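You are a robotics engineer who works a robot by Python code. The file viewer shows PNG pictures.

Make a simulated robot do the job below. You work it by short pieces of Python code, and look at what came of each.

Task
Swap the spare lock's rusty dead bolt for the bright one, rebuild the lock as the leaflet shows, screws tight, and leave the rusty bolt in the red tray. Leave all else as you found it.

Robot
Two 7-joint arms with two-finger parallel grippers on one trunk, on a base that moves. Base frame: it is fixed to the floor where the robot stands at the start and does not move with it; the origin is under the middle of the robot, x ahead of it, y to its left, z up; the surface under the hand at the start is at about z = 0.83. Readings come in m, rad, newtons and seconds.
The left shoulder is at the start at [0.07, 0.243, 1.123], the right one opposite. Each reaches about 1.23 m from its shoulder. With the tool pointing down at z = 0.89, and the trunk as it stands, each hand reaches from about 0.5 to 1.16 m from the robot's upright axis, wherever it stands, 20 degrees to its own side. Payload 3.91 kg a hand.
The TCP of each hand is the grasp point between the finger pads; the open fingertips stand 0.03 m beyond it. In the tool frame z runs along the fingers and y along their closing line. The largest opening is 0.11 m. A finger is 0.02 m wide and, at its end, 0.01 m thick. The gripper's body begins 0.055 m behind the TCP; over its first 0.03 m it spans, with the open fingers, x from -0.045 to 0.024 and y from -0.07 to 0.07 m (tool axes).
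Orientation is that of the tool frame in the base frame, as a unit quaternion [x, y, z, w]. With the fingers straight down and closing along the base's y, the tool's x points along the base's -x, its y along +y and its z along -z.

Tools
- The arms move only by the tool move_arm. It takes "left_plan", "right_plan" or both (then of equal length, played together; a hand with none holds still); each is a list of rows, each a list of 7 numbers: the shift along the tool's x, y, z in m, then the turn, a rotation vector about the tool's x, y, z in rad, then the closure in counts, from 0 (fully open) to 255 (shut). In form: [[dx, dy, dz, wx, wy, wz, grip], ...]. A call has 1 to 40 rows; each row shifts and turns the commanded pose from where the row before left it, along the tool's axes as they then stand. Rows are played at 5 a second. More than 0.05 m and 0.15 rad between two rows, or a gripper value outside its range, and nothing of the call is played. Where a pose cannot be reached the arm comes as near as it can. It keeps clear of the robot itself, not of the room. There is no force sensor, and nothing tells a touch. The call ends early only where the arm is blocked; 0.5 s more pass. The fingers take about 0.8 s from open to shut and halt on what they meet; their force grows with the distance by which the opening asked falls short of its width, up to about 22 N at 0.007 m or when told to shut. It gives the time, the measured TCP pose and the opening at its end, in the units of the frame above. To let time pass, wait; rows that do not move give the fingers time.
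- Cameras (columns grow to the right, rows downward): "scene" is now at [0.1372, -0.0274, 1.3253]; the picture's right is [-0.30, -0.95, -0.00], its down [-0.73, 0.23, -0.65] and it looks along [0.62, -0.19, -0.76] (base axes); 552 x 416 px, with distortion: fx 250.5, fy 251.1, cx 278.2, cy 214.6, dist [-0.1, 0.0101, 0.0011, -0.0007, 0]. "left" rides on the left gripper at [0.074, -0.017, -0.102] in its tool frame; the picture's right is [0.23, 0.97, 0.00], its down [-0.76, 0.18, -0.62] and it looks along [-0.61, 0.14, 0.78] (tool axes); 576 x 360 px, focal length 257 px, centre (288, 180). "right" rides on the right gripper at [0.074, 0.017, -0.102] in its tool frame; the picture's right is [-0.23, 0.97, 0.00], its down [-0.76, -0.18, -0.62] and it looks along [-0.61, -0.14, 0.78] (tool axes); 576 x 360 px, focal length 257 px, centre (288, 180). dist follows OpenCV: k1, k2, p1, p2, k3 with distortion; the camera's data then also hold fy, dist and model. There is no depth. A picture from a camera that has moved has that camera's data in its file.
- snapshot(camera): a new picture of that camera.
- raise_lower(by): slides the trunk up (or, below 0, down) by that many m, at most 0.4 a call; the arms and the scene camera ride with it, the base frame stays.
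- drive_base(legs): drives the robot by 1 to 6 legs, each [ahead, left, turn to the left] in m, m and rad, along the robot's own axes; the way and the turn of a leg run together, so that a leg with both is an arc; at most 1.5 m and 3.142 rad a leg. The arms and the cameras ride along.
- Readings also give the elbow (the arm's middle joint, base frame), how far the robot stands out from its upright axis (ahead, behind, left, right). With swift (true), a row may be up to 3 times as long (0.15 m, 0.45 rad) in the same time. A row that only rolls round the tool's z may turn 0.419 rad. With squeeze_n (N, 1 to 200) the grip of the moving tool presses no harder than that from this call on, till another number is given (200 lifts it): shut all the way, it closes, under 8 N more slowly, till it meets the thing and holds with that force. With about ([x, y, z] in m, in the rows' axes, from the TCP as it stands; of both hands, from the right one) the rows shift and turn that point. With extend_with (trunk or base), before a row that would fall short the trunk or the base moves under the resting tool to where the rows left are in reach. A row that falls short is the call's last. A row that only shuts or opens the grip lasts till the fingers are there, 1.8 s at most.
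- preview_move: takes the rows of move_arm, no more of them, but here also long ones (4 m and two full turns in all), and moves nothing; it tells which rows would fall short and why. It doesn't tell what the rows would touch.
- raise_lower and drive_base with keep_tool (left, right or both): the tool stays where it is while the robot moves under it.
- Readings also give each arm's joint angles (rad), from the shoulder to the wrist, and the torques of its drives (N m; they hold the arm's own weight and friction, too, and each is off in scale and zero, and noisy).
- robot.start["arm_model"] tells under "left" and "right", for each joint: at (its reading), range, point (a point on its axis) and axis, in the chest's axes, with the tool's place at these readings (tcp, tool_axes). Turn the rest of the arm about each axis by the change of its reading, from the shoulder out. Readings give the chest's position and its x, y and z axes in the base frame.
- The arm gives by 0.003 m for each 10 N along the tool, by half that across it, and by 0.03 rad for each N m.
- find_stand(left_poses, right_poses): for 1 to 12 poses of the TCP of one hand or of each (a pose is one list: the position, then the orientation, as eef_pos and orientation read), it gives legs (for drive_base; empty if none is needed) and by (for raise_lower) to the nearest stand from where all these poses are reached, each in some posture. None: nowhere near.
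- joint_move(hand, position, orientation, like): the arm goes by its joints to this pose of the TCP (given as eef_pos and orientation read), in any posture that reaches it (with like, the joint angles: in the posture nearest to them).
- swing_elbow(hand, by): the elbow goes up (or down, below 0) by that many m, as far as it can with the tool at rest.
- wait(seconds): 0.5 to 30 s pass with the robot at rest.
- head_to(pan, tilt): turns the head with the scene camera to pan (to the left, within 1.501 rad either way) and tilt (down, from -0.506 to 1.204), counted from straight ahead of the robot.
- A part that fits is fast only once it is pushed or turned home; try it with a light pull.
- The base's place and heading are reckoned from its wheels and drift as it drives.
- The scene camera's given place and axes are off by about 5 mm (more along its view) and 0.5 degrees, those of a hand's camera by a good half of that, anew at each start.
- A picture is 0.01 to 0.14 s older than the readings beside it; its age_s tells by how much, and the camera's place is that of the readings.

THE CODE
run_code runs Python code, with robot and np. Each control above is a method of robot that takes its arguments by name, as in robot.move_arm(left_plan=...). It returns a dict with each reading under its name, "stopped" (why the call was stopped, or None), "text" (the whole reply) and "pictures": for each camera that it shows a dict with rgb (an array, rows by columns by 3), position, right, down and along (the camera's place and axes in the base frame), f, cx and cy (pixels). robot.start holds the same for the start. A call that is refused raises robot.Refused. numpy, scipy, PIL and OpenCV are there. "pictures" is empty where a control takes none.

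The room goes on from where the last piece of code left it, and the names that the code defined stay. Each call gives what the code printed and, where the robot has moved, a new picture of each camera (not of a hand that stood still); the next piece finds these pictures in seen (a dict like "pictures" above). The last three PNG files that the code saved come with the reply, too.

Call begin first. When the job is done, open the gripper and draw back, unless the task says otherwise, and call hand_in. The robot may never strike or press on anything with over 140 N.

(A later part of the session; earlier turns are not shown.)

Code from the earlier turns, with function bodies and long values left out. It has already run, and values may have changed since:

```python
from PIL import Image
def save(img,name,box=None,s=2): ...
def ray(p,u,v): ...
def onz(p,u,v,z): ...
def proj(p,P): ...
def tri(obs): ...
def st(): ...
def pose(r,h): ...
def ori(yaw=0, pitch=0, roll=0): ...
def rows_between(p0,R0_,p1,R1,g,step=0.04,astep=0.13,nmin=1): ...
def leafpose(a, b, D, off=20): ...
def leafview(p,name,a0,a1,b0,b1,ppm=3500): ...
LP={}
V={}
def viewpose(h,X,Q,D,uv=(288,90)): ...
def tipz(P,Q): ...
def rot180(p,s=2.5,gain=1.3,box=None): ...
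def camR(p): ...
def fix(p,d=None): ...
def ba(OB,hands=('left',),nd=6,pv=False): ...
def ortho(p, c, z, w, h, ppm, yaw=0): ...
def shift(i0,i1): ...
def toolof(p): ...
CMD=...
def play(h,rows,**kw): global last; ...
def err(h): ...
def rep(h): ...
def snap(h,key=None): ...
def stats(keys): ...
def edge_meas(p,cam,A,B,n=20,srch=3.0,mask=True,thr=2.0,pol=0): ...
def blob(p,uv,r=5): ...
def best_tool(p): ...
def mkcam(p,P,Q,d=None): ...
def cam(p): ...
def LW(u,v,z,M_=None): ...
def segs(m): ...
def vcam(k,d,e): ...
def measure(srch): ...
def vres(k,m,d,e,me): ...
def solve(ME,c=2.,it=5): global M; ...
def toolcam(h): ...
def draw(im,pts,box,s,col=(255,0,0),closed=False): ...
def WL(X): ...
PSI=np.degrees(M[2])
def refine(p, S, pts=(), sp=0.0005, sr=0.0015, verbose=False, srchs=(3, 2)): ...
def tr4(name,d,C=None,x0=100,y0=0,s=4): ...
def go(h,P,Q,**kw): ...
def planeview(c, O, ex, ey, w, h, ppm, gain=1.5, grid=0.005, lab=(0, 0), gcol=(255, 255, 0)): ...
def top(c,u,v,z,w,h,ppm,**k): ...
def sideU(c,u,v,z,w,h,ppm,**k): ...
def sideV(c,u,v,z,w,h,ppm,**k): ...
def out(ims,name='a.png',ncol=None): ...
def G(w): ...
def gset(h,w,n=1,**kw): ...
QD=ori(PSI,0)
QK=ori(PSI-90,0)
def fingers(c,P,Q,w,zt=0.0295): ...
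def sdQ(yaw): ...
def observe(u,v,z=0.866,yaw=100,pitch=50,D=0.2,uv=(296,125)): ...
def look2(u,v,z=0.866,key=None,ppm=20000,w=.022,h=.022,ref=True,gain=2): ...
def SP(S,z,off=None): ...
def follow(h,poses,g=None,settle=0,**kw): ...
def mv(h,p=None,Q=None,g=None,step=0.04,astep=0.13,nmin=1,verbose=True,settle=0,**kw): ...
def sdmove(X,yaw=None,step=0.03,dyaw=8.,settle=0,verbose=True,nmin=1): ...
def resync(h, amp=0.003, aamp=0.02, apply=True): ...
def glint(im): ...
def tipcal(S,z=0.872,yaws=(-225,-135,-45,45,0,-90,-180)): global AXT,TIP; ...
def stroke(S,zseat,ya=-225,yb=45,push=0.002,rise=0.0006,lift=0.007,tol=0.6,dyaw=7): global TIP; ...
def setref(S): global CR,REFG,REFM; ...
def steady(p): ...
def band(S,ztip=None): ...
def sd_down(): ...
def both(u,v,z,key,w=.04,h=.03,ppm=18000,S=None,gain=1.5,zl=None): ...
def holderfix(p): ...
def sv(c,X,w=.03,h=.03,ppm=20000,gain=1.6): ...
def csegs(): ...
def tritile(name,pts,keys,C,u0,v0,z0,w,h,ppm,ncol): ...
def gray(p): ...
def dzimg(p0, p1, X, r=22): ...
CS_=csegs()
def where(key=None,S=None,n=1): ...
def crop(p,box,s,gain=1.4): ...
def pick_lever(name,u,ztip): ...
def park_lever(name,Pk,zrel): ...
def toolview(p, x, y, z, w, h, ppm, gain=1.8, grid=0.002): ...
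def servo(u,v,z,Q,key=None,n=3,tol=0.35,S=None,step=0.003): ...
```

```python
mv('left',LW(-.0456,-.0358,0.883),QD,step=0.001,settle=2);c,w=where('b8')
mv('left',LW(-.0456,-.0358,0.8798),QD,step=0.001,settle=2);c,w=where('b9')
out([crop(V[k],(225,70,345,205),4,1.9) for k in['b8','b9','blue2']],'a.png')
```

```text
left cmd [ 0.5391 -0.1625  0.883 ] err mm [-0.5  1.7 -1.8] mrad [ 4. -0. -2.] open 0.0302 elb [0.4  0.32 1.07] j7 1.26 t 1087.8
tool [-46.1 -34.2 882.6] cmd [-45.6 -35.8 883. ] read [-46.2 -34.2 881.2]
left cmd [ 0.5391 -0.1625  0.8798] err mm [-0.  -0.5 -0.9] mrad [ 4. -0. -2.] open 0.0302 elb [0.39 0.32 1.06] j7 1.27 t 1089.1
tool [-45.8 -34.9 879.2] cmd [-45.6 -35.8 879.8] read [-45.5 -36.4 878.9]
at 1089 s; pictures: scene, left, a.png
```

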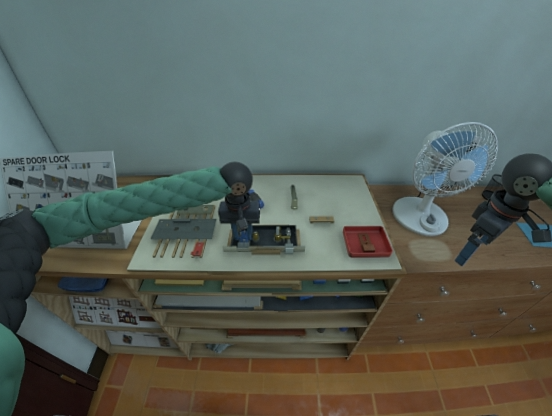

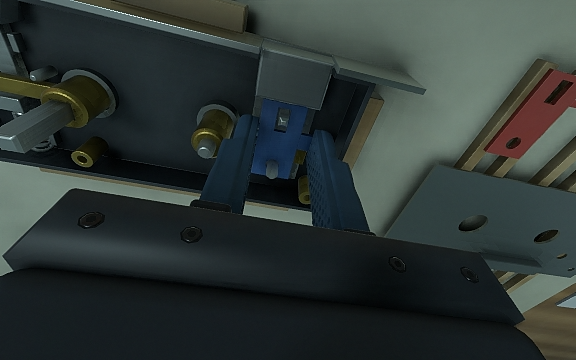

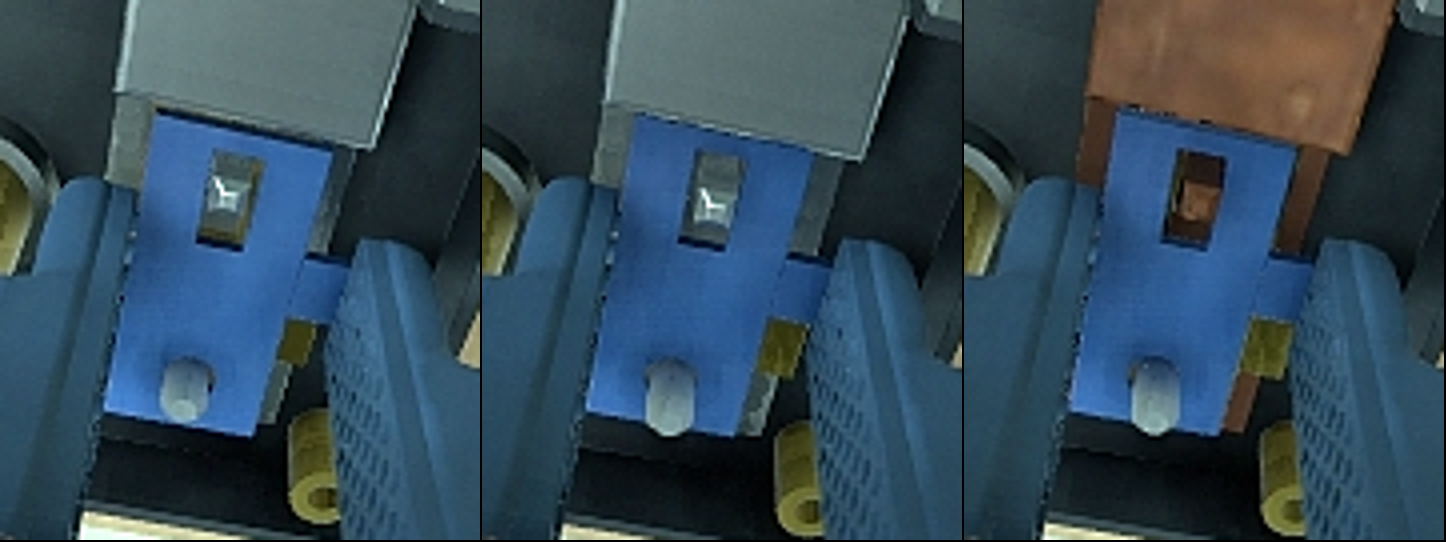

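```python
gset('left',0.0352,2);snap('left','b11')
mv('left',CMD['left'][0]+[0,0,0.014],step=0.003,settle=1);snap('left','b12')
out([crop(V[k],(225,70,345,205),3,1.9) for k in['blue1','b9','b11','b12']],'a.png')
go('left',np.r_[CMD['left'][0][:2],0.93],QD,step=0.012)
go('left',LW(-.096,.0998,0.93),QD,g=G(0.038),step=0.035)
go('left',LW(-.096,.0998,0.888),QD,step=0.012,settle=1);snap('left','r1')
go('left',LW(-.096,.0998,0.8785),QD,step=0.002,settle=2);snap('left','r2')
out([toolview(V[k],-0.010,0,0.0285,.05,.07,8000) for k in['red6','red7','r2']],'b.png')
```

```text
left opening 0.0351 None
left cmd [ 0.5391 -0.1625  0.8938] err mm [-0.7  0.6 -1.9] mrad [ 6.  1. -2.] open 0.0351 elb [0.39 0.32 1.07] j7 1.27 t 1091.3
left cmd [ 0.5391 -0.1625  0.93  ] err mm [-0.8 -0.3 -1.1] mrad [ 6.  1. -2.] open 0.0351 elb [0.4  0.32 1.08] j7 1.28 t 1092.6
left cmd [ 0.5013 -0.0227  0.93  ] err mm [-0.5  0.6  0.3] mrad [ 4.  2. -2.] open 0.0381 elb [0.3  0.44 1.11] j7 1.15 t 1094.0
left cmd [ 0.5013 -0.0228  0.888 ] err mm [-1.5  1.1  0.1] mrad [ 6.  3. -2.] open 0.0381 elb [0.3  0.44 1.1 ] j7 1.15 t 1095.1
left cmd [ 0.5013 -0.0228  0.8785] err mm [-0.5 -0.2 -1.2] mrad [ 6.  1. -2.] open 0.0381 elb [0.29 0.44 1.09] j7 1.14 t 1096.6
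Traceback (most recent call last):
  File "code126", line 8, in <module>
    out([toolview(V[k],-0.010,0,0.0285,.05,.07,8000) for k in['red6','red7','r2']],'b.png')
                  ~^^^
KeyError: 'red6'
at 1097 s; pictures: scene, left, a.png
```

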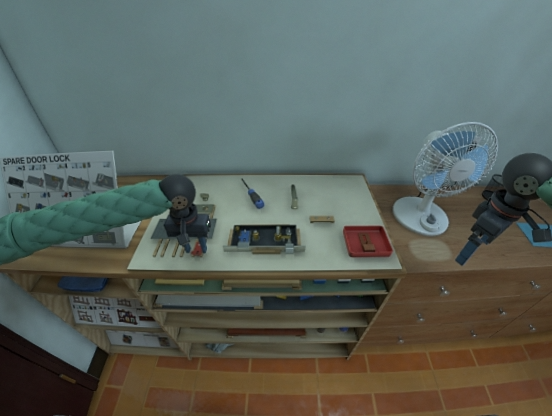

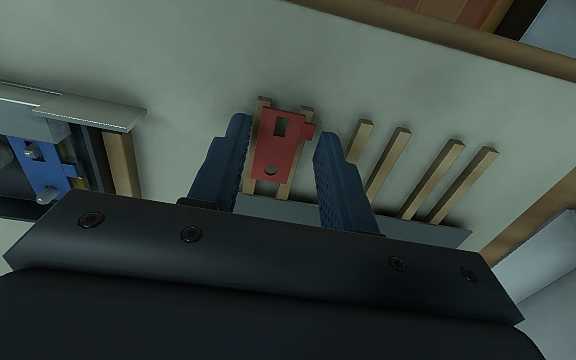

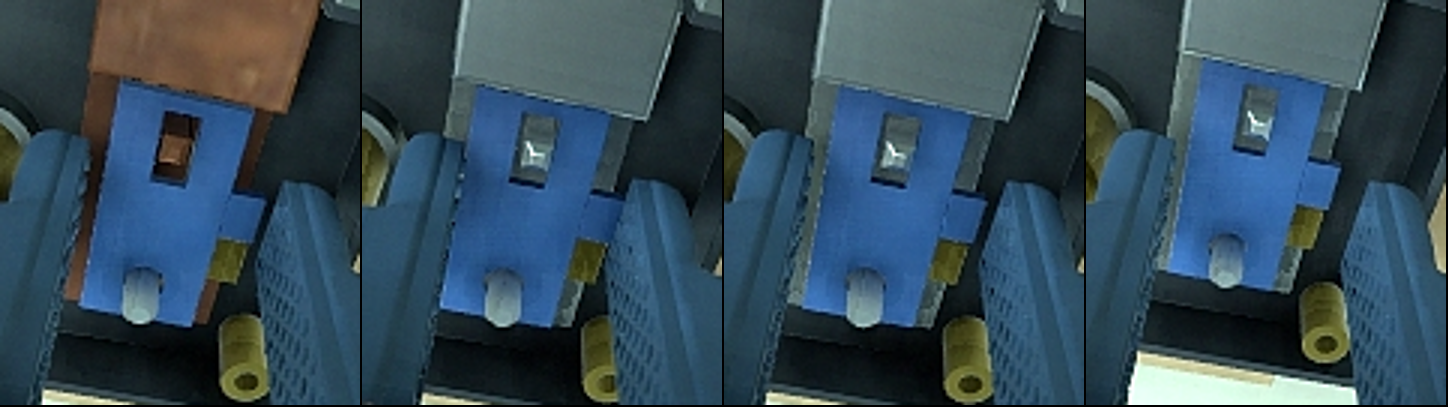

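```python
print([k for k in V if k.startswith('r') or k.startswith('red')])
out([toolview(V[k],-0.010,0,0.0285,.05,.07,9000) for k in['r2']],'b.png')
```

```text
['r0', 'r1', 'r2', 'r3', 'r4', 'r5', 'r6', 'r7', 'r8', 'r9', 'r10']
at 1097 s; pictures: b.png
```

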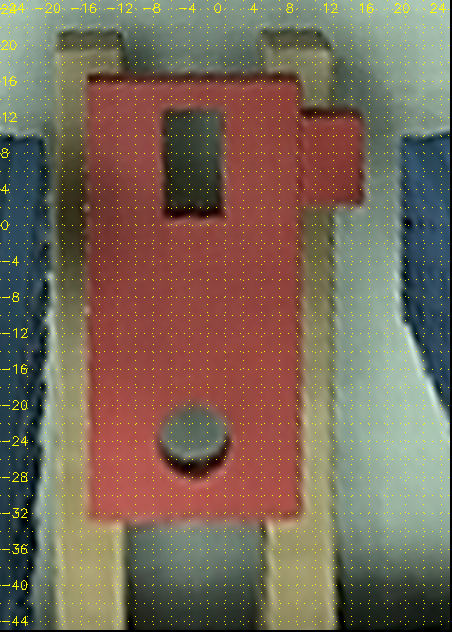

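```python
mv('left',LW(-.096,.0998,0.8775),QD,step=0.002,settle=2)
gset('left',None,3);snap('left','rr3')
mv('left',CMD['left'][0]+[0,0,0.005],step=0.001,settle=1);snap('left','rr4')
mv('left',CMD['left'][0]+[0,0,0.02],step=0.004,settle=1);snap('left','rr5')
out([toolview(V[k],-0.010,0,0.028,.05,.07,8000) for k in['rr3','rr4','rr5']],'b.png')
```

```text
left cmd [ 0.5013 -0.0228  0.8775] err mm [-0.5 -0.5  0.2] mrad [ 6.  1. -2.] open 0.0381 elb [0.29 0.44 1.09] j7 1.14 t 1097.3
left opening 0.0303 None
left cmd [ 0.5013 -0.0228  0.8825] err mm [ 0.6  1.2 -0.4] mrad [-0.  4. -2.] open 0.0303 elb [0.3  0.44 1.09] j7 1.14 t 1099.6
left cmd [ 0.5013 -0.0228  0.9025] err mm [ 0.5  0.1 -0.4] mrad [-0.  4. -2.] open 0.0303 elb [0.29 0.44 1.1 ] j7 1.14 t 1100.9
at 1101 s; pictures: scene, left, b.png
```

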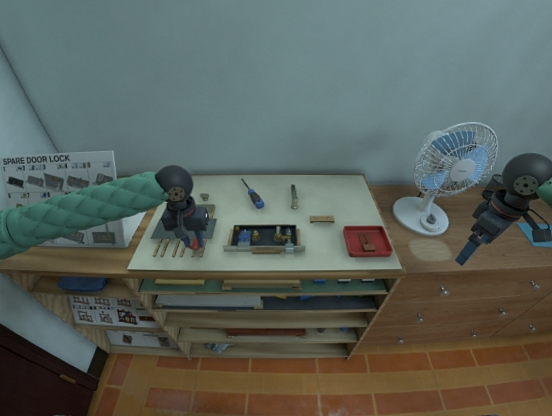

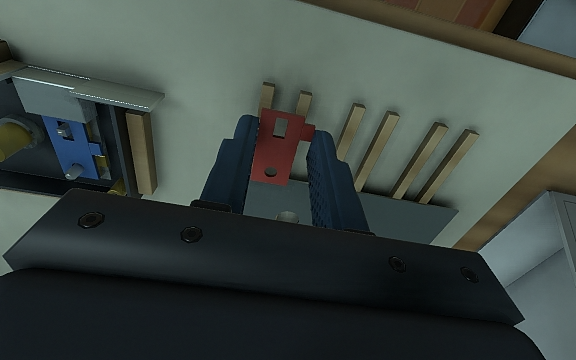

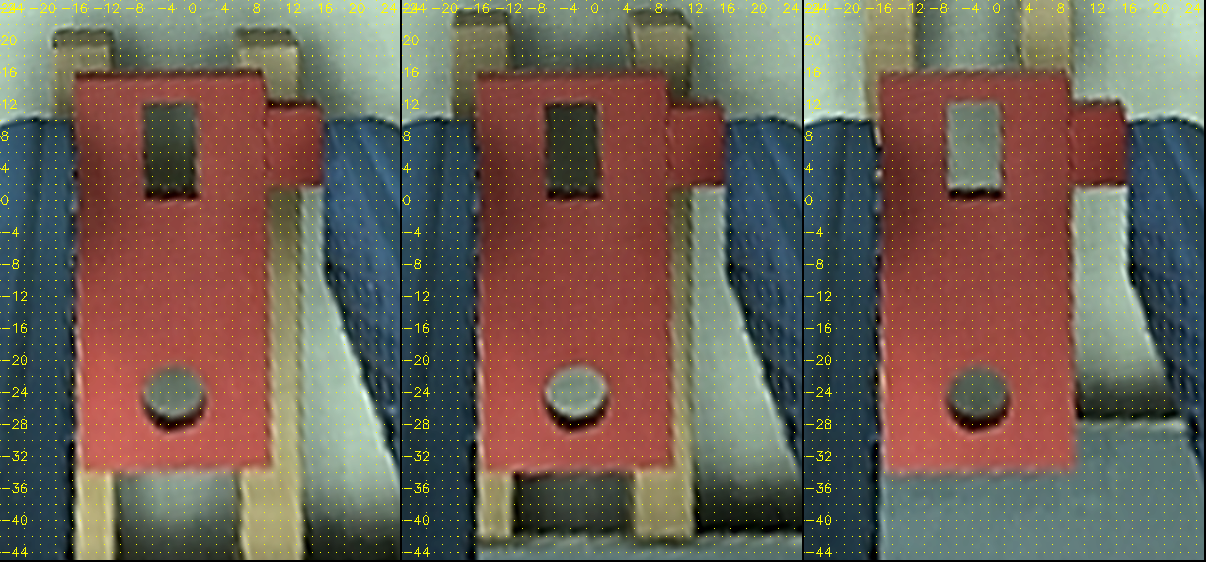

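```python
go('left',LW(-.096,.0998,0.93),QD,step=0.012)
go('left',LW(-.051,-.0358,0.93),QD,step=0.025)
go('left',LW(-.051,-.0358,0.90),QD,step=0.01,settle=1)
servo.off=np.array([0.0004,-0.0009,0])
c=servo(-.0514,-.0351,0.8955,QD,'rr6',n=2,tol=0.6)
out([crop(V['rr6'],(225,80,345,215),4,1.9),toolview(V['rr6'],-0.010,0,0.028,.05,.07,8000)],'a.png')
```

```text
left cmd [ 0.5013 -0.0227  0.93  ] err mm [-0.4 -0.3 -0.4] mrad [-0.  4. -2.] open 0.0303 elb [0.3  0.44 1.11] j7 1.15 t 1102.0
left cmd [ 0.5337 -0.1619  0.93  ] err mm [1.  1.2 0.1] mrad [-0.  4.  2.] open 0.0303 elb [0.4  0.33 1.08] j7 1.29 t 1103.7
left cmd [ 0.5338 -0.162   0.9   ] err mm [-0.7  1.  -0.3] mrad [-0. -0. -2.] open 0.0303 elb [0.39 0.32 1.07] j7 1.28 t 1104.6
tool [-52.  -35.  895.5] cmd [-51.  -36.  895.5] read [-51.5 -35.4 895.8]
tool [-51.1 -34.9 895.2] cmd [-50.6 -36.  895.5] read [-51.  -36.5 895. ]
at 1106 s; pictures: scene, left, a.png
```

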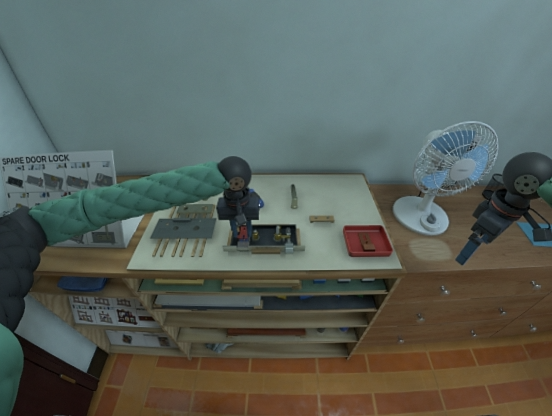

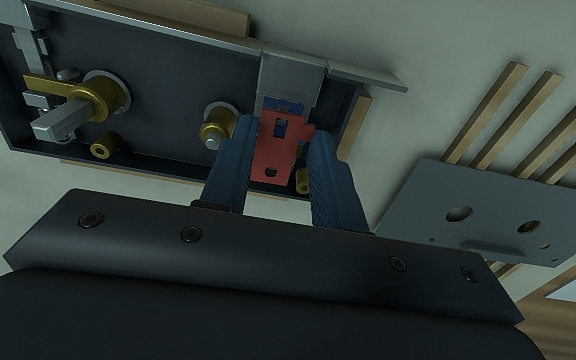

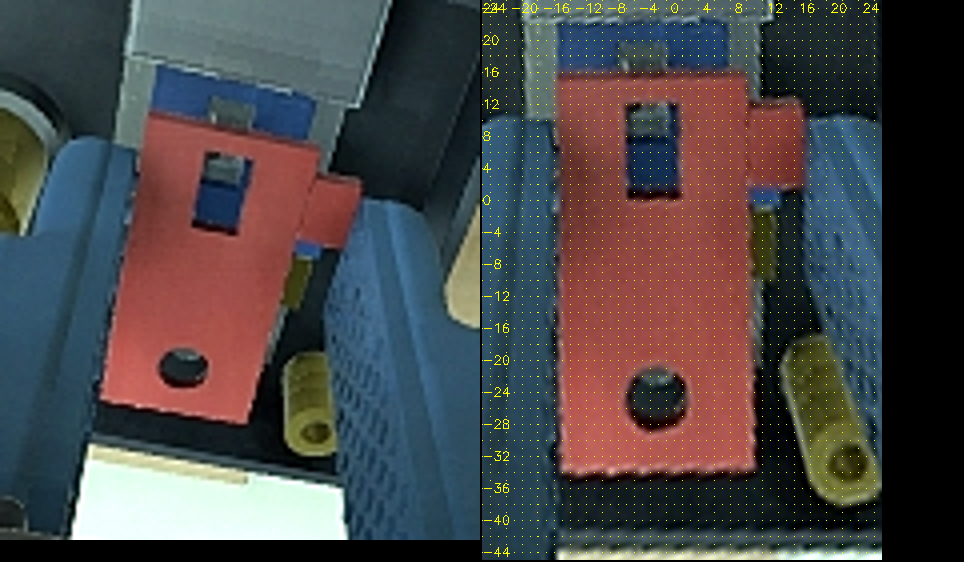

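```python
mv('left',LW(-.0509,-.0362,0.8895),QD,step=0.001,settle=2);c,w=where('rr7')
out([crop(V[k],(225,80,345,215),4,1.9) for k in['rr6','rr7']],'a.png')
```

```text
left cmd [ 0.5338 -0.1624  0.8895] err mm [-0.3  1.3  0.1] mrad [-0. -0. -2.] open 0.0303 elb [0.39 0.32 1.06] j7 1.27 t 1107.9
tool [-51.4 -34.6 889. ] cmd [-50.9 -36.2 889.5] read [-51.3 -35.  889.6]
at 1108 s; pictures: scene, left, a.png
```

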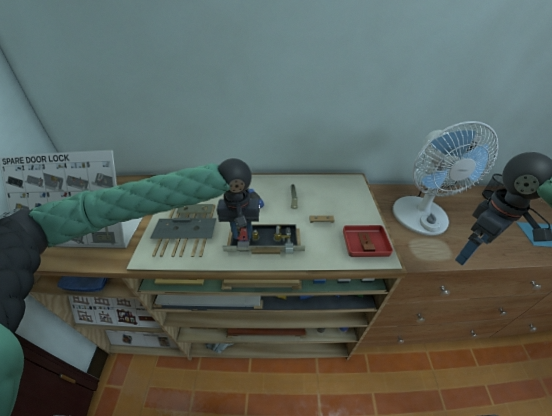

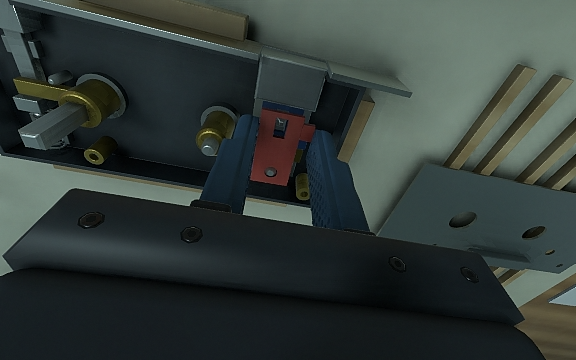

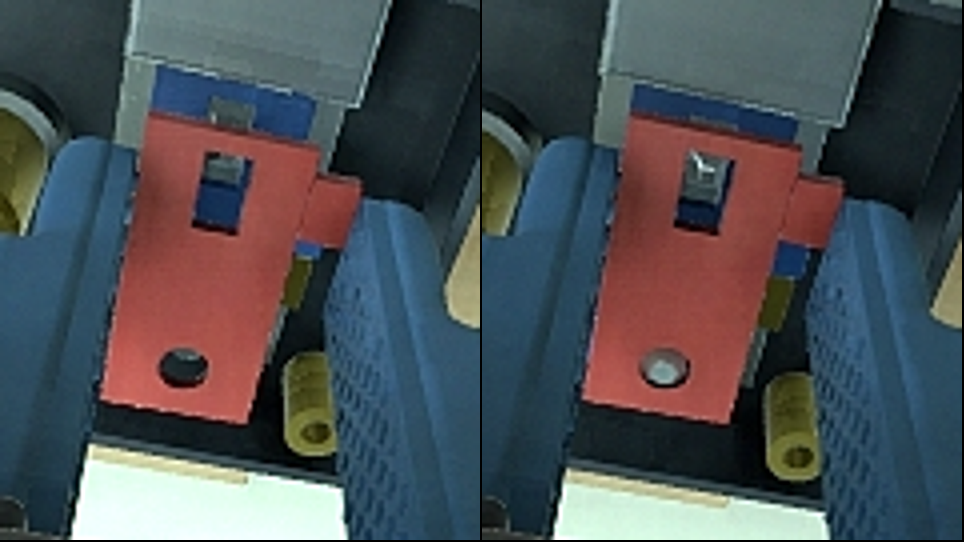

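```python
mv('left',LW(-.0509,-.0363,0.8828),QD,step=0.001,settle=2);c,w=where('rr8')
gset('left',0.0352,2);snap('left','rr9')
mv('left',CMD['left'][0]+[0,0,0.014],step=0.003,settle=1);snap('left','rr10')
out([crop(V[k],(225,80,345,215),4,1.9) for k in['rr8','rr9','rr10']],'a.png')
```

```text
left cmd [ 0.5338 -0.1625  0.8828] err mm [-0.1  1.2 -0.5] mrad [-0. -0. -2.] open 0.0303 elb [0.39 0.32 1.06] j7 1.27 t 1109.8
tool [-51.5 -35.  882.4] cmd [-50.9 -36.3 882.8] read [-51.1 -35.2 882.3]
left opening 0.0354 None
left cmd [ 0.5338 -0.1625  0.8968] err mm [-0.2  0.3  0.5] mrad [-0.  2. -2.] open 0.0354 elb [0.39 0.32 1.07] j7 1.28 t 1112.0
at 1112 s; pictures: scene, left, a.png
```

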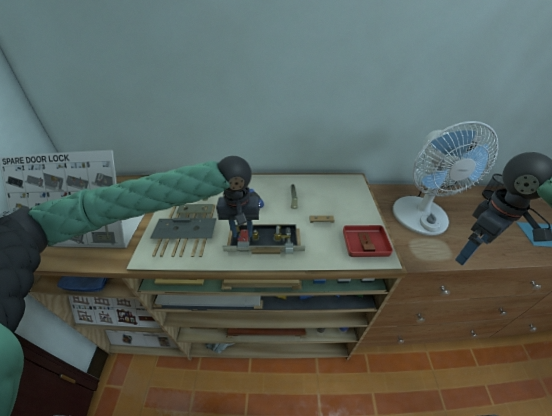

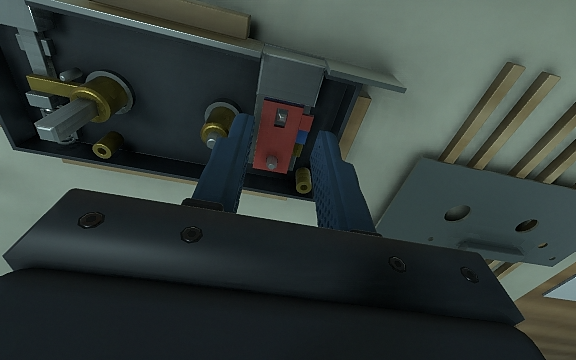

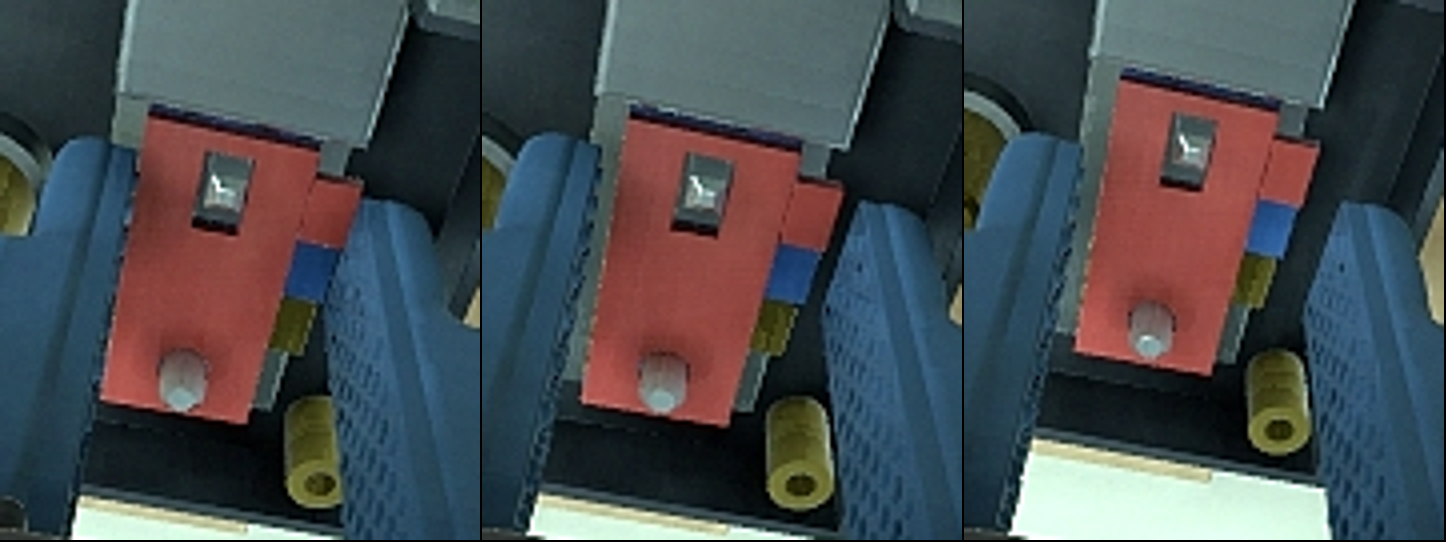

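```python
go('left',np.r_[CMD['left'][0][:2],0.94],QD,step=0.012)
def yawof(Q):
    x=Q.apply([1,0,0]);z=Q.apply([0,0,1]);return round(np.degrees(np.arctan2(-x[1],-x[0]))-PSI),round(np.degrees(np.arccos(-z[2])))
s=''
for k,p in V.items():
    if 'cmd' in p: s+='%s:%s%s%s '%(k,p['hand'][0],tuple(int(round(x)) for x in WL(p['cmd'][0])*1000),yawof(p['cmd'][1]))
    else: s+=k+' '
print(s.replace(', ',',')[:14000])
```

```text
left cmd [ 0.5338 -0.1625  0.94  ] err mm [-1.2  1.6 -0.4] mrad [-0. -0. -2.] open 0.0354 elb [0.4  0.33 1.09] j7 1.29 t 1113.2
code132:3: RuntimeWarning: invalid value encountered in arccos
  x=Q.apply([1,0,0]);z=Q.apply([0,0,1]);return round(np.degrees(np.arctan2(-x[1],-x[0]))-PSI),round(np.degrees(np.arccos(-z[2])))
Traceback (most recent call last):
  File "code132", line 6, in <module>
    if 'cmd' in p: s+='%s:%s%s%s '%(k,p['hand'][0],tuple(int(round(x)) for x in WL(p['cmd'][0])*1000),yawof(p['cmd'][1]))
                                                                                                      ~~~~~^^^^^^^^^^^^^
  File "code132", line 3, in yawof
    x=Q.apply([1,0,0]);z=Q.apply([0,0,1]);return round(np.degrees(np.arctan2(-x[1],-x[0]))-PSI),round(np.degrees(np.arccos(-z[2])))
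                                                                                                ~~~~~^^^^^^^^^^^^^^^^^^^^^^^^^^^^^^
ValueError: cannot convert float NaN to integer
at 1113 s; pictures: scene, left
```

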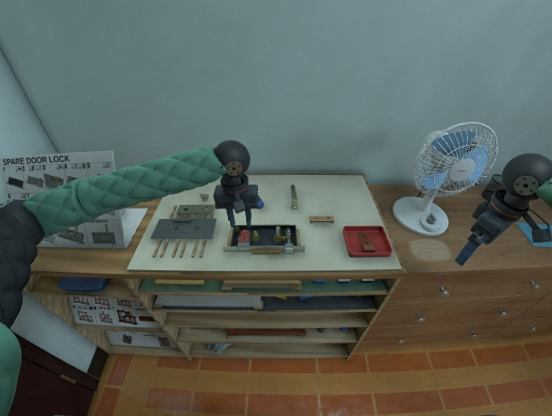

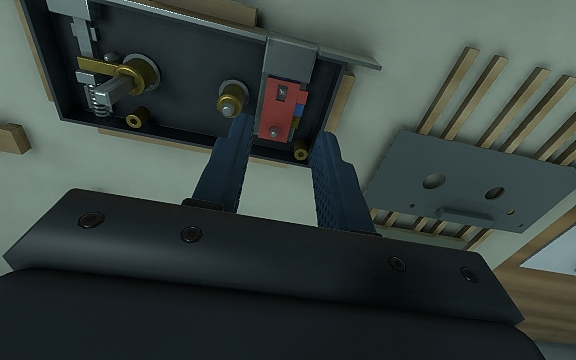

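```python
def yawof(Q):
    x=Q.apply([1,0,0]);z=Q.apply([0,0,1]);return round(np.degrees(np.arctan2(-x[1],-x[0]))-PSI),round(np.degrees(np.arccos(np.clip(-z[2],-1,1))))
s=''
for k,p in V.items():
    if isinstance(p,dict) and 'cmd' in p: s+='%s:%s%s%s '%(k,p['hand'][0],tuple(int(round(x)) for x in WL(p['cmd'][0])*1000),yawof(p['cmd'][1]))
    else: s+=k+' '
print(s.replace(', ',',')[:9000])
```

```text
l0 l1 l2 l3 l4 l5 l6 l7 cl0:l(-119,-94,1035)(1,20) cl1:l(-16,-170,986)(6,1) cl2:l(-96,-128,1001)(33,13) cl3:l(-28,-169,992)(31,8) cl4:l(-56,-201,988)(83,10) cl5:l(12,-163,1040)(76,12) cl6:l(-28,-169,987)(38,4) cl7:l(-9,-175,1015)(47,10) cl8:l(-94,-78,1021)(-30,14) cl9:l(-45,-225,1039)(-29,15) cl10:l(-59,-198,1034)(-68,15) cl11:l(-32,-68,1055)(-69,10) cl12:l(-44,-121,987)(-98,2) cl13:l(-52,-104,992)(-99,17) cl14:l(-41,-152,995)(-139,15) cl15:l(-10,-169,989)(-141,9) cl16:l(26,-133,1038)(169,8) cl17:l(0,-116,1005)(181,10) cl18:l(14,-147,992)(-117,9) cl19:l(-41,-147,1013)(-121,11) cl20:l(-63,-115,1001)(-43,15) cl21:l(0,-119,1000)(-51,9) cl22:l(-100,-191,1017)(3,14) cl23:l(-37,-80,1013)(-1,11) cr0:r(-79,-105,1038)(0,13) cr1:r(-63,-50,1032)(8,5) cr2:r(-33,-56,1032)(-40,7) cr3:r(-60,-79,988)(-33,9) cr4:r(-68,-67,994)(-80,21) cr5:r(-54,-99,1021)(-77,12) cr6:r(19,-44,1038)(-36,7) cr7:r(-74,-156,1018)(-32,10) cr8:r(-86,-92,1000)(23,16) cr9:r(-26,-154,1005)(19,7) cr10:r(-6,-164,996)(71,11) cr11:r(-76,-195,1018)(58,19) cr12:r(-68,-133,1017)(98,10) cr13:r(-83,-140,1033)(100,9) cr14:r(-41,-157,1012)(138,12) cr15:r(53,-88,1036)(152,13) cr16:r(-38,-180,1020)(174,10) cr17:r(-57,-90,1032)(177,13) cr18:r(-86,-166,1000)(124,12) cr19:r(-54,-135,1056)(121,1) cr20:r(-28,-106,1061)(60,16) cr21:r(-50,-105,1054)(49,4) cr22:r(-39,-100,997)(12,12) cr23:r(-105,-123,1026)(7,13) sd0:l(180,-45,978)(5,0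) sd1:l(182,-36,978)(-65,0) sd2:l(189,-56,997)(85,0) b0:l(238,106,904)(40,0) b1:l(-91,160,888)(0,0) r0:l(-1,163,1021)(-15,10) s0:l(-29,-9,933)(-100,45) h0r:r(-46,-141,910)(0,0) h0l:l(-76,5,947)(-80,45) h1r:r(-46,-141,910)(0,0) h2r:r(-46,-141,916)(0,0) h2l:l(-76,5,947)(-80,45) h3r:r(-46,-141,945)(0,0) h3l:l(-76,5,947)(-80,45) h4l:l(100,-58,953)(-75,40) h5r:r(110,-200,882)(0,12) h6r:r(110,-200,882)(0,12) h7r:r(110,-200,882)(0,12) h8r:r(110,-200,882)(0,12) h9r:r(110,-200,882)(0,12) h10r:r(110,-200,882)(0,12) k0l:l(-46,-73,912)(-90,0) k0r:r(-117,-215,950)(65,45) k1l:l(-46,-73,912)(-90,0) k2l:l(-46,-73,918)(-90,0) k2r:r(-117,-215,950)(65,45) k3l:l(-46,-73,928)(-90,0) k3r:r(-117,-215,950)(65,45) k4l:l(155,130,878)(-90,0) k5l:l(155,130,878)(-90,0) k6l:l(155,130,878)(-90,0) p0:l(-43,-140,943)(-100,20) p1:l(-3,-104,943)(-13,20) p2:l(-46,-128,905)(-90,0) p2r:r(-60,-243,939)(80,45) p3:l(-46,-128,891)(-90,0) p3r:r(-60,-243,939)(80,45) p4:l(-46,-128,891)(-90,0) p5:l(-46,-128,899)(-90,0) p5r:r(-60,-243,939)(80,45) p6:l(88,127,883)(-90,0) p7:l(88,127,876)(-90,0) p8:l(88,127,876)(-90,0) sd3:r(173,-45,912)(-155,4) sd4:r(171,-46,872)(-155,4) sd5:r(171,-46,872)(-155,4) sd6:r(171,-46,892)(-155,4) sd7:r(171,-46,1002)(-155,4) ho0:l(0,0,1180)(-90,0) ho1:l(-80,-80,1180)(0,0) ho2:l(1,-79,1104)(0,0) ho3:l(1,-79,1104)(0,0) ho4:l(1,-79,1104)(0,0) t0r:r(0,-152,935)(90,60) t0l:l(1,-79,1104)(0,0) t1r:r(0,-152,935)(90,60) t1l:l(1,-79,1104)(-90,0) t2r:r(0,-152,935)(90,60) t2l:l(1,-79,1104)(180,0) t3r:r(0,-152,935)(90,60) t3l:l(1,-79,1104)(-90,0) t4r:r(0,-152,935)(90,60) t4l:l(1,-79,1104)(0,0) t5r:r(0,-152,935)(90,60) t5l:l(1,-79,1104)(90,0) e0r:r(2,-211,903)(100,50) e0l:l(-12,-145,1042)(0,1) e1r:r(-30,-210,903)(72,50) e1l:l(-11,-145,1043)(180,1) e2r:r(-30,-210,903)(72,50) e2l:l(-11,-145,1035)(180,1) e3l:l(-11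,-145,1059)(45,1) e4l:l(-11,-145,1045)(45,1) e5r:r(-71,-42,905)(25,48) e5l:l(-12,-12,1043)(180,1) e6l:l(-12,-12,1043)(180,1) e7r:r(-71,-42,905)(25,48) e7l:l(-12,-12,1043)(-90,1) e8l:l(-12,-12,1043)(180,1) e9l:l(-12,-13,1047)(135,1) e10l:l(-12,-13,1048)(135,1) hb0:r(0,-100,1050)(-57,90) hb0l:l(0,-80,1100)(0,1) hb1:r(1,-100,1048)(-57,90) hb2:r(1,-100,1048)(-57,90) sd8:r(171,-46,872)(-155,4) sd9:r(171,-46,872)(-155,4) sd10:r(173,-45,912)(-155,4) q0l:l(-12,-145,905)(0,0) q0r:r(-25,-268,922)(85,48) q1l:l(-11,-145,893)(0,0) q1r:r(-25,-268,922)(85,48) q2l:l(-11,-145,893)(0,0) q3l:l(-11,-145,897)(0,0) q3r:r(-25,-268,922)(85,48) q4l:l(-11,-145,913)(0,0) q4r:r(-25,-268,922)(85,48) q5l:l(38,-310,892)(0,0) q5r:r(-68,-349,915)(30,45) q6l:l(38,-311,881)(0,0) q7l:l(38,-311,881)(0,0) q8l:l(-12,-12,905)(0,0) q9l:l(-11,-12,894)(0,0) q10l:l(-11,-12,894)(0,0) q11l:l(-11,-12,902)(0,0) q12l:l(38,-270,892)(0,0) q12r:r(-68,-349,915)(30,45) q13l:l(37,-270,961)(0,0) c0l:l(-12,-100,891)(-90,0) c0r:r(-82,-265,936)(75,48) c1l:l(-12,-100,890)(-90,0) c1r:r(-82,-265,936)(75,48) c2l:l(-12,-100,890)(-90,0) c2r:r(-82,-265,936)(75,48) c3l:l(-12,-100,894)(-90,0) c3r:r(-82,-265,936)(75,48) c4l:l(-12,-100,904)(-90,0) c4r:r(-82,-265,936)(75,48) c5l:l(-12,-100,916)(-90,0) c5r:r(-82,-265,936)(75,48) c6l:l(30,165,884)(-90,0) c7l:l(30,165,878)(-90,0) c8l:l(30,165,878)(-90,0) c9l:l(30,165,950)(-90,0) i0:l(-4,-96,948)(-13,20) i1:l(-14,-39,937)(-13,22) i2:l(-46,-38,936)(-103,5) i3:l(-59,-38,935)(170,0) i4:l(-60,-28,937)(-13,15) i5:l(-48,-15,936)(75,10) tt0:l(-79,-38,889)(0,0) r1:l(-96,100,888)(0,0) r2:l(-96,100,879)(0,0) r3:l(-56,-34,883)(0,0) r4:l(-56,-34,887)(0,0) r5:l(-56,-34,887)(0,0) r6:l(-56,-34,892)(0,0) r7:l(-56,-34,900)(0,0) r8:l(-101,101,886)(0,0) r9:l(-101,101,878)(0,0) r10:l(-101,101,878)(0,0) blue0:l(-46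,-35,889)(0,0) blue1:l(-46,-35,880)(0,0) blue2:l(-46,-35,880)(0,0) blue3:l(-46,-35,884)(0,0) blue4:l(-46,-35,900)(0,0) blue5:l(-91,161,885)(0,0) blue6:l(-91,161,878)(0,0) blue7:l(-91,161,878)(0,0) yel0:l(-35,-35,889)(0,0) yel1:l(-34,-34,876)(0,0) yel2:l(-34,-34,876)(0,0) yel3:l(-34,-34,880)(0,0) yel4:l(-34,-34,896)(0,0) yel5:l(-80,221,885)(0,0) yel6:l(-80,221,878)(0,0) yel7:l(-80,221,878)(0,0) j1:l(-14,-39,937)(-13,22) u0:l(-73,-38,896)(0,0) u1:l(-73,-38,876)(0,0) u2:l(-73,-38,876)(0,0) u3:l(-73,-38,881)(0,0) u4:l(-73,-38,903)(0,0) tr0:r(-213,-611,1010)(30,0) tr1:l(-75,-420,960)(0,0) tr2:l(-85,-415,876)(0,0) tr3:l(-85,-415,876)(0,0) n0:l(246,73,897)(-52,0) n1:l(246,73,872)(-52,0) n2:l(246,73,872)(-52,0) n3:l(246,73,884)(-52,0) n4:l(-73,-38,905)(180,0) n5:l(-72,-37,897)(180,0) n6:l(-72,-37,897)(180,0) n7:l(-73,-37,890)(180,0) n8:l(-73,-37,884)(180,0) n9:l(-73,-37,878)(180,0) n10:l(-73,-37,875)(180,0) n11:l(-73,-37,875)(180,0) n12:l(-73,-38,896)(0,0) j2:l(-14,-39,937)(0,0) y0:l(-80,221,930)(0,0) y1:l(-80,220,888)(0,0) y2:l(-80,220,878)(0,0) y3:l(-80,220,877)(0,0) y4:l(-80,220,882)(0,0) y5:l(-80,220,902)(0,0) y6:l(-34,-35,895)(0,0) y7:l(-34,-35,889)(0,0) y8:l(-34,-35,883)(0,0) y9:l(-34,-35,878)(0,0) y10:l(-34,-35,876)(0,0) y11:l(-34,-35,876)(0,0) y12:l(-34,-35,890)(0,0) b2:l(-91,160,878)(0,0) b3:l(-91,159,877)(0,0) b4:l(-91,159,882)(0,0) b5:l(-91,159,902)(0,0) b6:l(-45,-36,896)(0,0) b7:l(-46,-36,889)(0,0) b8:l(-46,-36,883)(0,0) b9:l(-46,-36,880)(0,0) b11:l(-46,-36,880)(0,0) b12:l(-46,-36,894)(0,0) rr3:l(-96,100,878)(0,0) rr4:l(-96,100,883)(0,0) rr5:l(-96,100,903)(0,0) rr6:l(-51,-36,895)(0,0) rr7:l(-51,-36,889)(0,0) rr8:l(-51,-36,883)(0,0) rr9:l(-51,-36,883)(0,0) rr10:l(-51,-36,897)(0,0)
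at 1113 s; pictures: none, as the robot has not moved
```

```python
go('left',*V['i0']['cmd'],settle=2);c,w=where('j3');ci=refine(V['i0'],CS_)
out([top(ci,-.048,-.1,.853,.22,.11,5000),top(c,-.048,-.1,.853,.22,.11,5000)],'a.png',1)
out([np.array(Image.fromarray(V[k]['rgb'])) for k in ['l0','l1','l2','l3','l4','l5','l6','l7']],'b.png',3)
```

```text
left cmd [ 0.5749 -0.2259  0.9476] err mm [-0.8  0.6 -1.5] mrad [-0.  1.  4.] open 0.0354 elb [0.46 0.23 1.12] j7 1.02 t 1114.7
tool [ -4.2 -94.2 948. ] cmd [ -4.1 -95.7 947.6] read [ -5.  -95.2 946.1]
at 1115 s; pictures: scene, left, a.png, b.png
```

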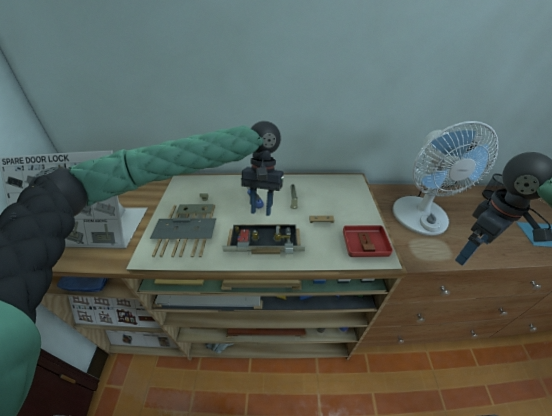

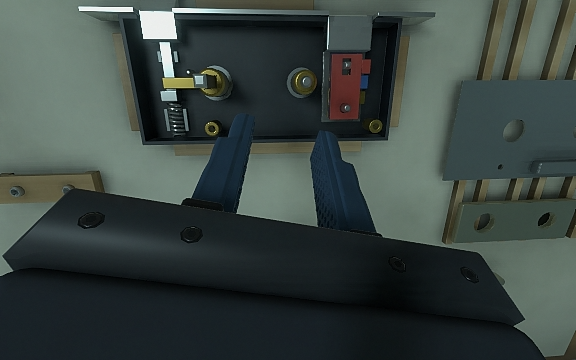

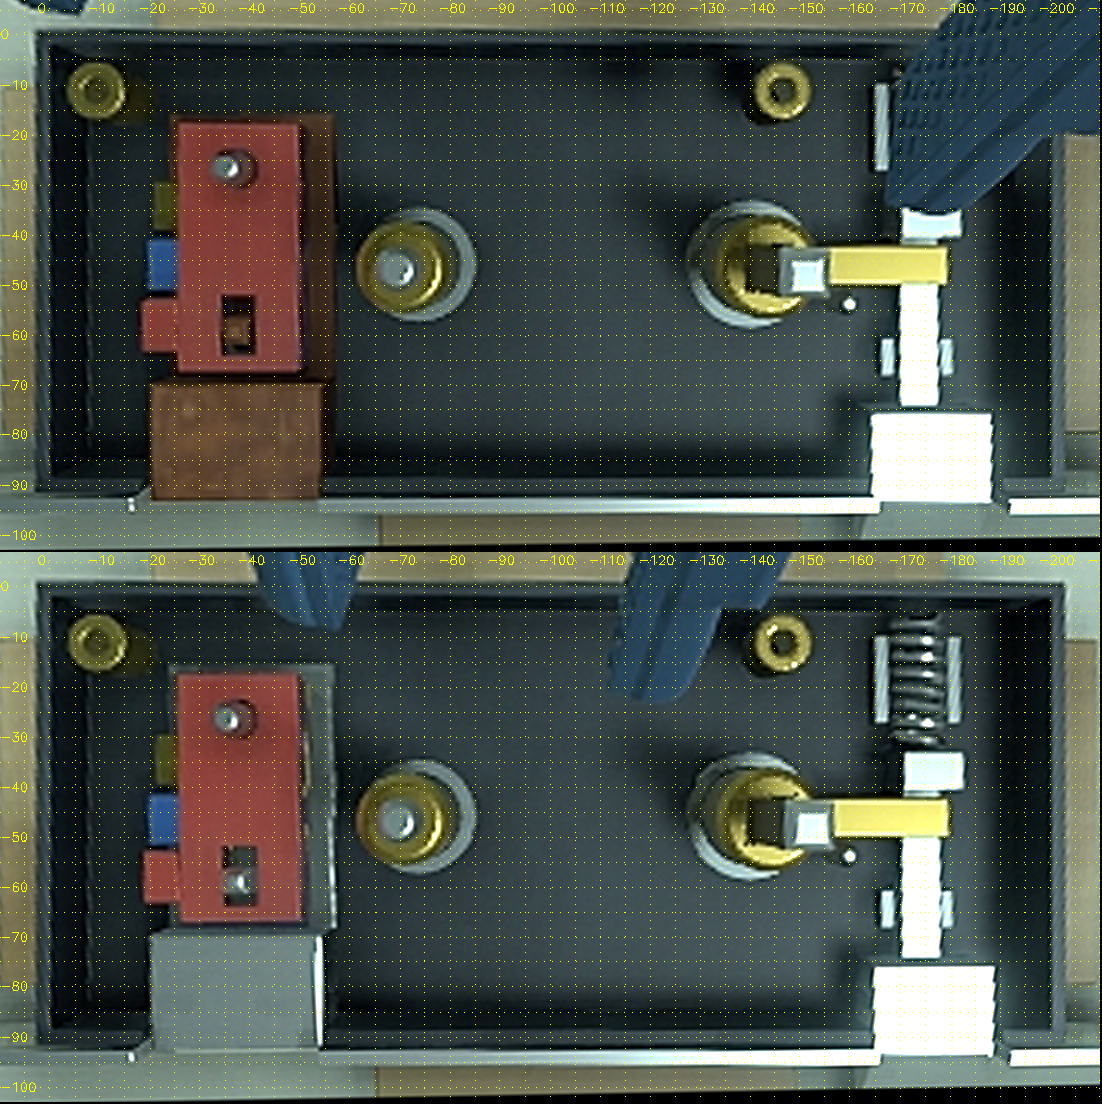

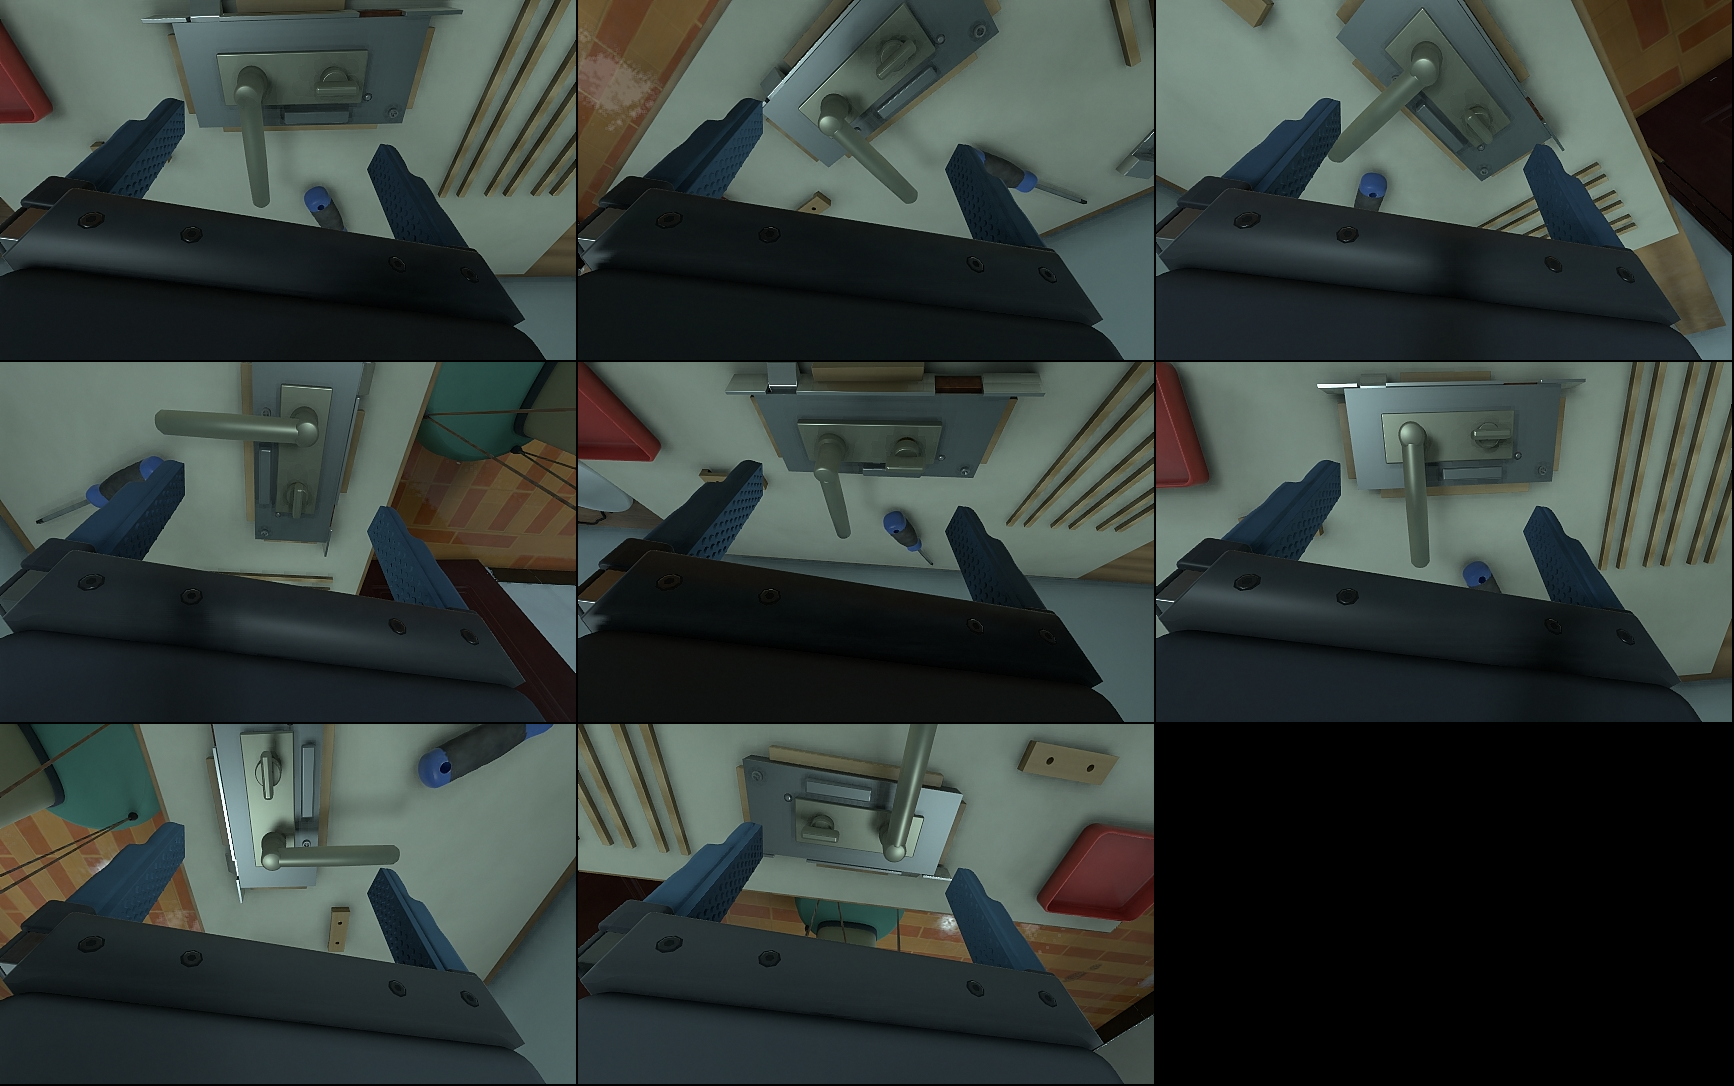

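```python
import os
print(os.listdir('.'))
def haspic(o,d=0):
    if isinstance(o,dict):
        if 'rgb' in o: return 1
        return sum(haspic(x,d+1) for x in o.values()) if d<2 else 0
    if isinstance(o,(list,tuple)) and d<2: return sum(haspic(x,d+1) for x in o)
    return 0
for k,o in list(globals().items()):
    try:
        n=haspic(o)
        if n: print(k,n,end='; ')
    except Exception as e: pass
```

```text
['now.json', '.link', '.new', 'a.png', '.mark', 'c.png', '.shown', 'printed.txt', 'pics', 'b.png']
seen 3; S0 1; R0 1; L0 1; look 3; p 1; p0 1; LP 6; V 269; q 1; T 17; t 1; rr_ 1; c 1; CL 8; CS 14; s0 1; cr 1; cl 1; C 2; CR 1; pl 1; pr 1; CI 6; cU 1; c0 1; cj 1; ci 1;
at 1115 s; pictures: none, as the robot has not moved
```

```python
L_=list(LP.values()) if isinstance(LP,dict) else LP
out([crop(p,(0,0,576,360),1,1.6) for p in L_],'b.png',3)
```

```text
at 1115 s; pictures: b.png
```

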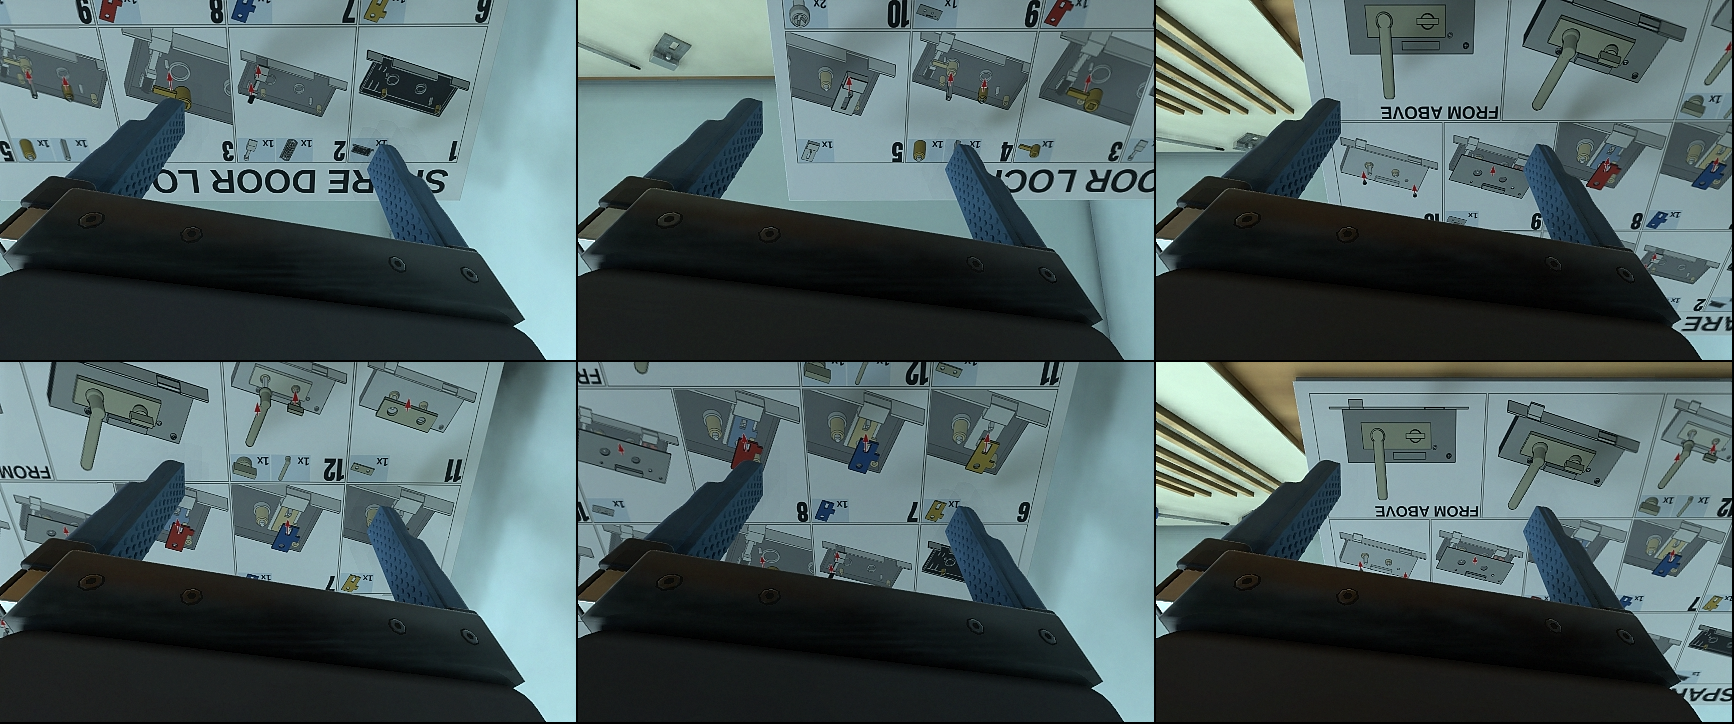

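```python
print(QK.as_quat(),ori(PSI-90,0).as_quat())
go('left',LW(.03,.03,0.97),ori(PSI-45,0),g=G(0.024))
go('left',LW(.03,.165,0.95),QK)
resync('left')
go('left',LW(.03,.165,0.895),QK,step=0.015,settle=1);snap('left','d0')
go('left',LW(.03,.165,0.884),QK,step=0.003,settle=2);snap('left','d1')
out([crop(V[k],(130,20,450,220),2,1.8) for k in['c6l','c8l','d1']],'a.png',2)
```

```text
[0.7387 0.674  0.     0.    ] [0.7387 0.674  0.     0.    ]
left cmd [ 0.6204 -0.1038  0.97  ] err mm [ 0.4  1.6 -0.7] mrad [ 2. -0. -5.] open 0.0240 elb [0.4  0.35 1.14] j7 0.31 t 1116.3
left cmd [0.6328 0.0307 0.95  ] err mm [ 0.6  1.3 -1.4] mrad [ 0.  5. -2.] open 0.0240 elb [0.32 0.43 1.16] j7 -0.67 t 1118.2
left resync [ 0.3  0.6 -1.2 -0.6 -0.5 -1.7] sd [0.7 0.6 0.5 2.3 1.4 2.2]
left cmd [0.6328 0.0306 0.895 ] err mm [-1.  -0.7  1.1] mrad [ 1. -1. -3.] open 0.0240 elb [0.32 0.43 1.14] j7 -0.67 t 1125.8
left cmd [0.6328 0.0306 0.884 ] err mm [-0.2  0.2 -0.4] mrad [-0.  0. -3.] open 0.0240 elb [0.32 0.43 1.14] j7 -0.67 t 1127.1
at 1127 s; pictures: scene, left, a.png
```

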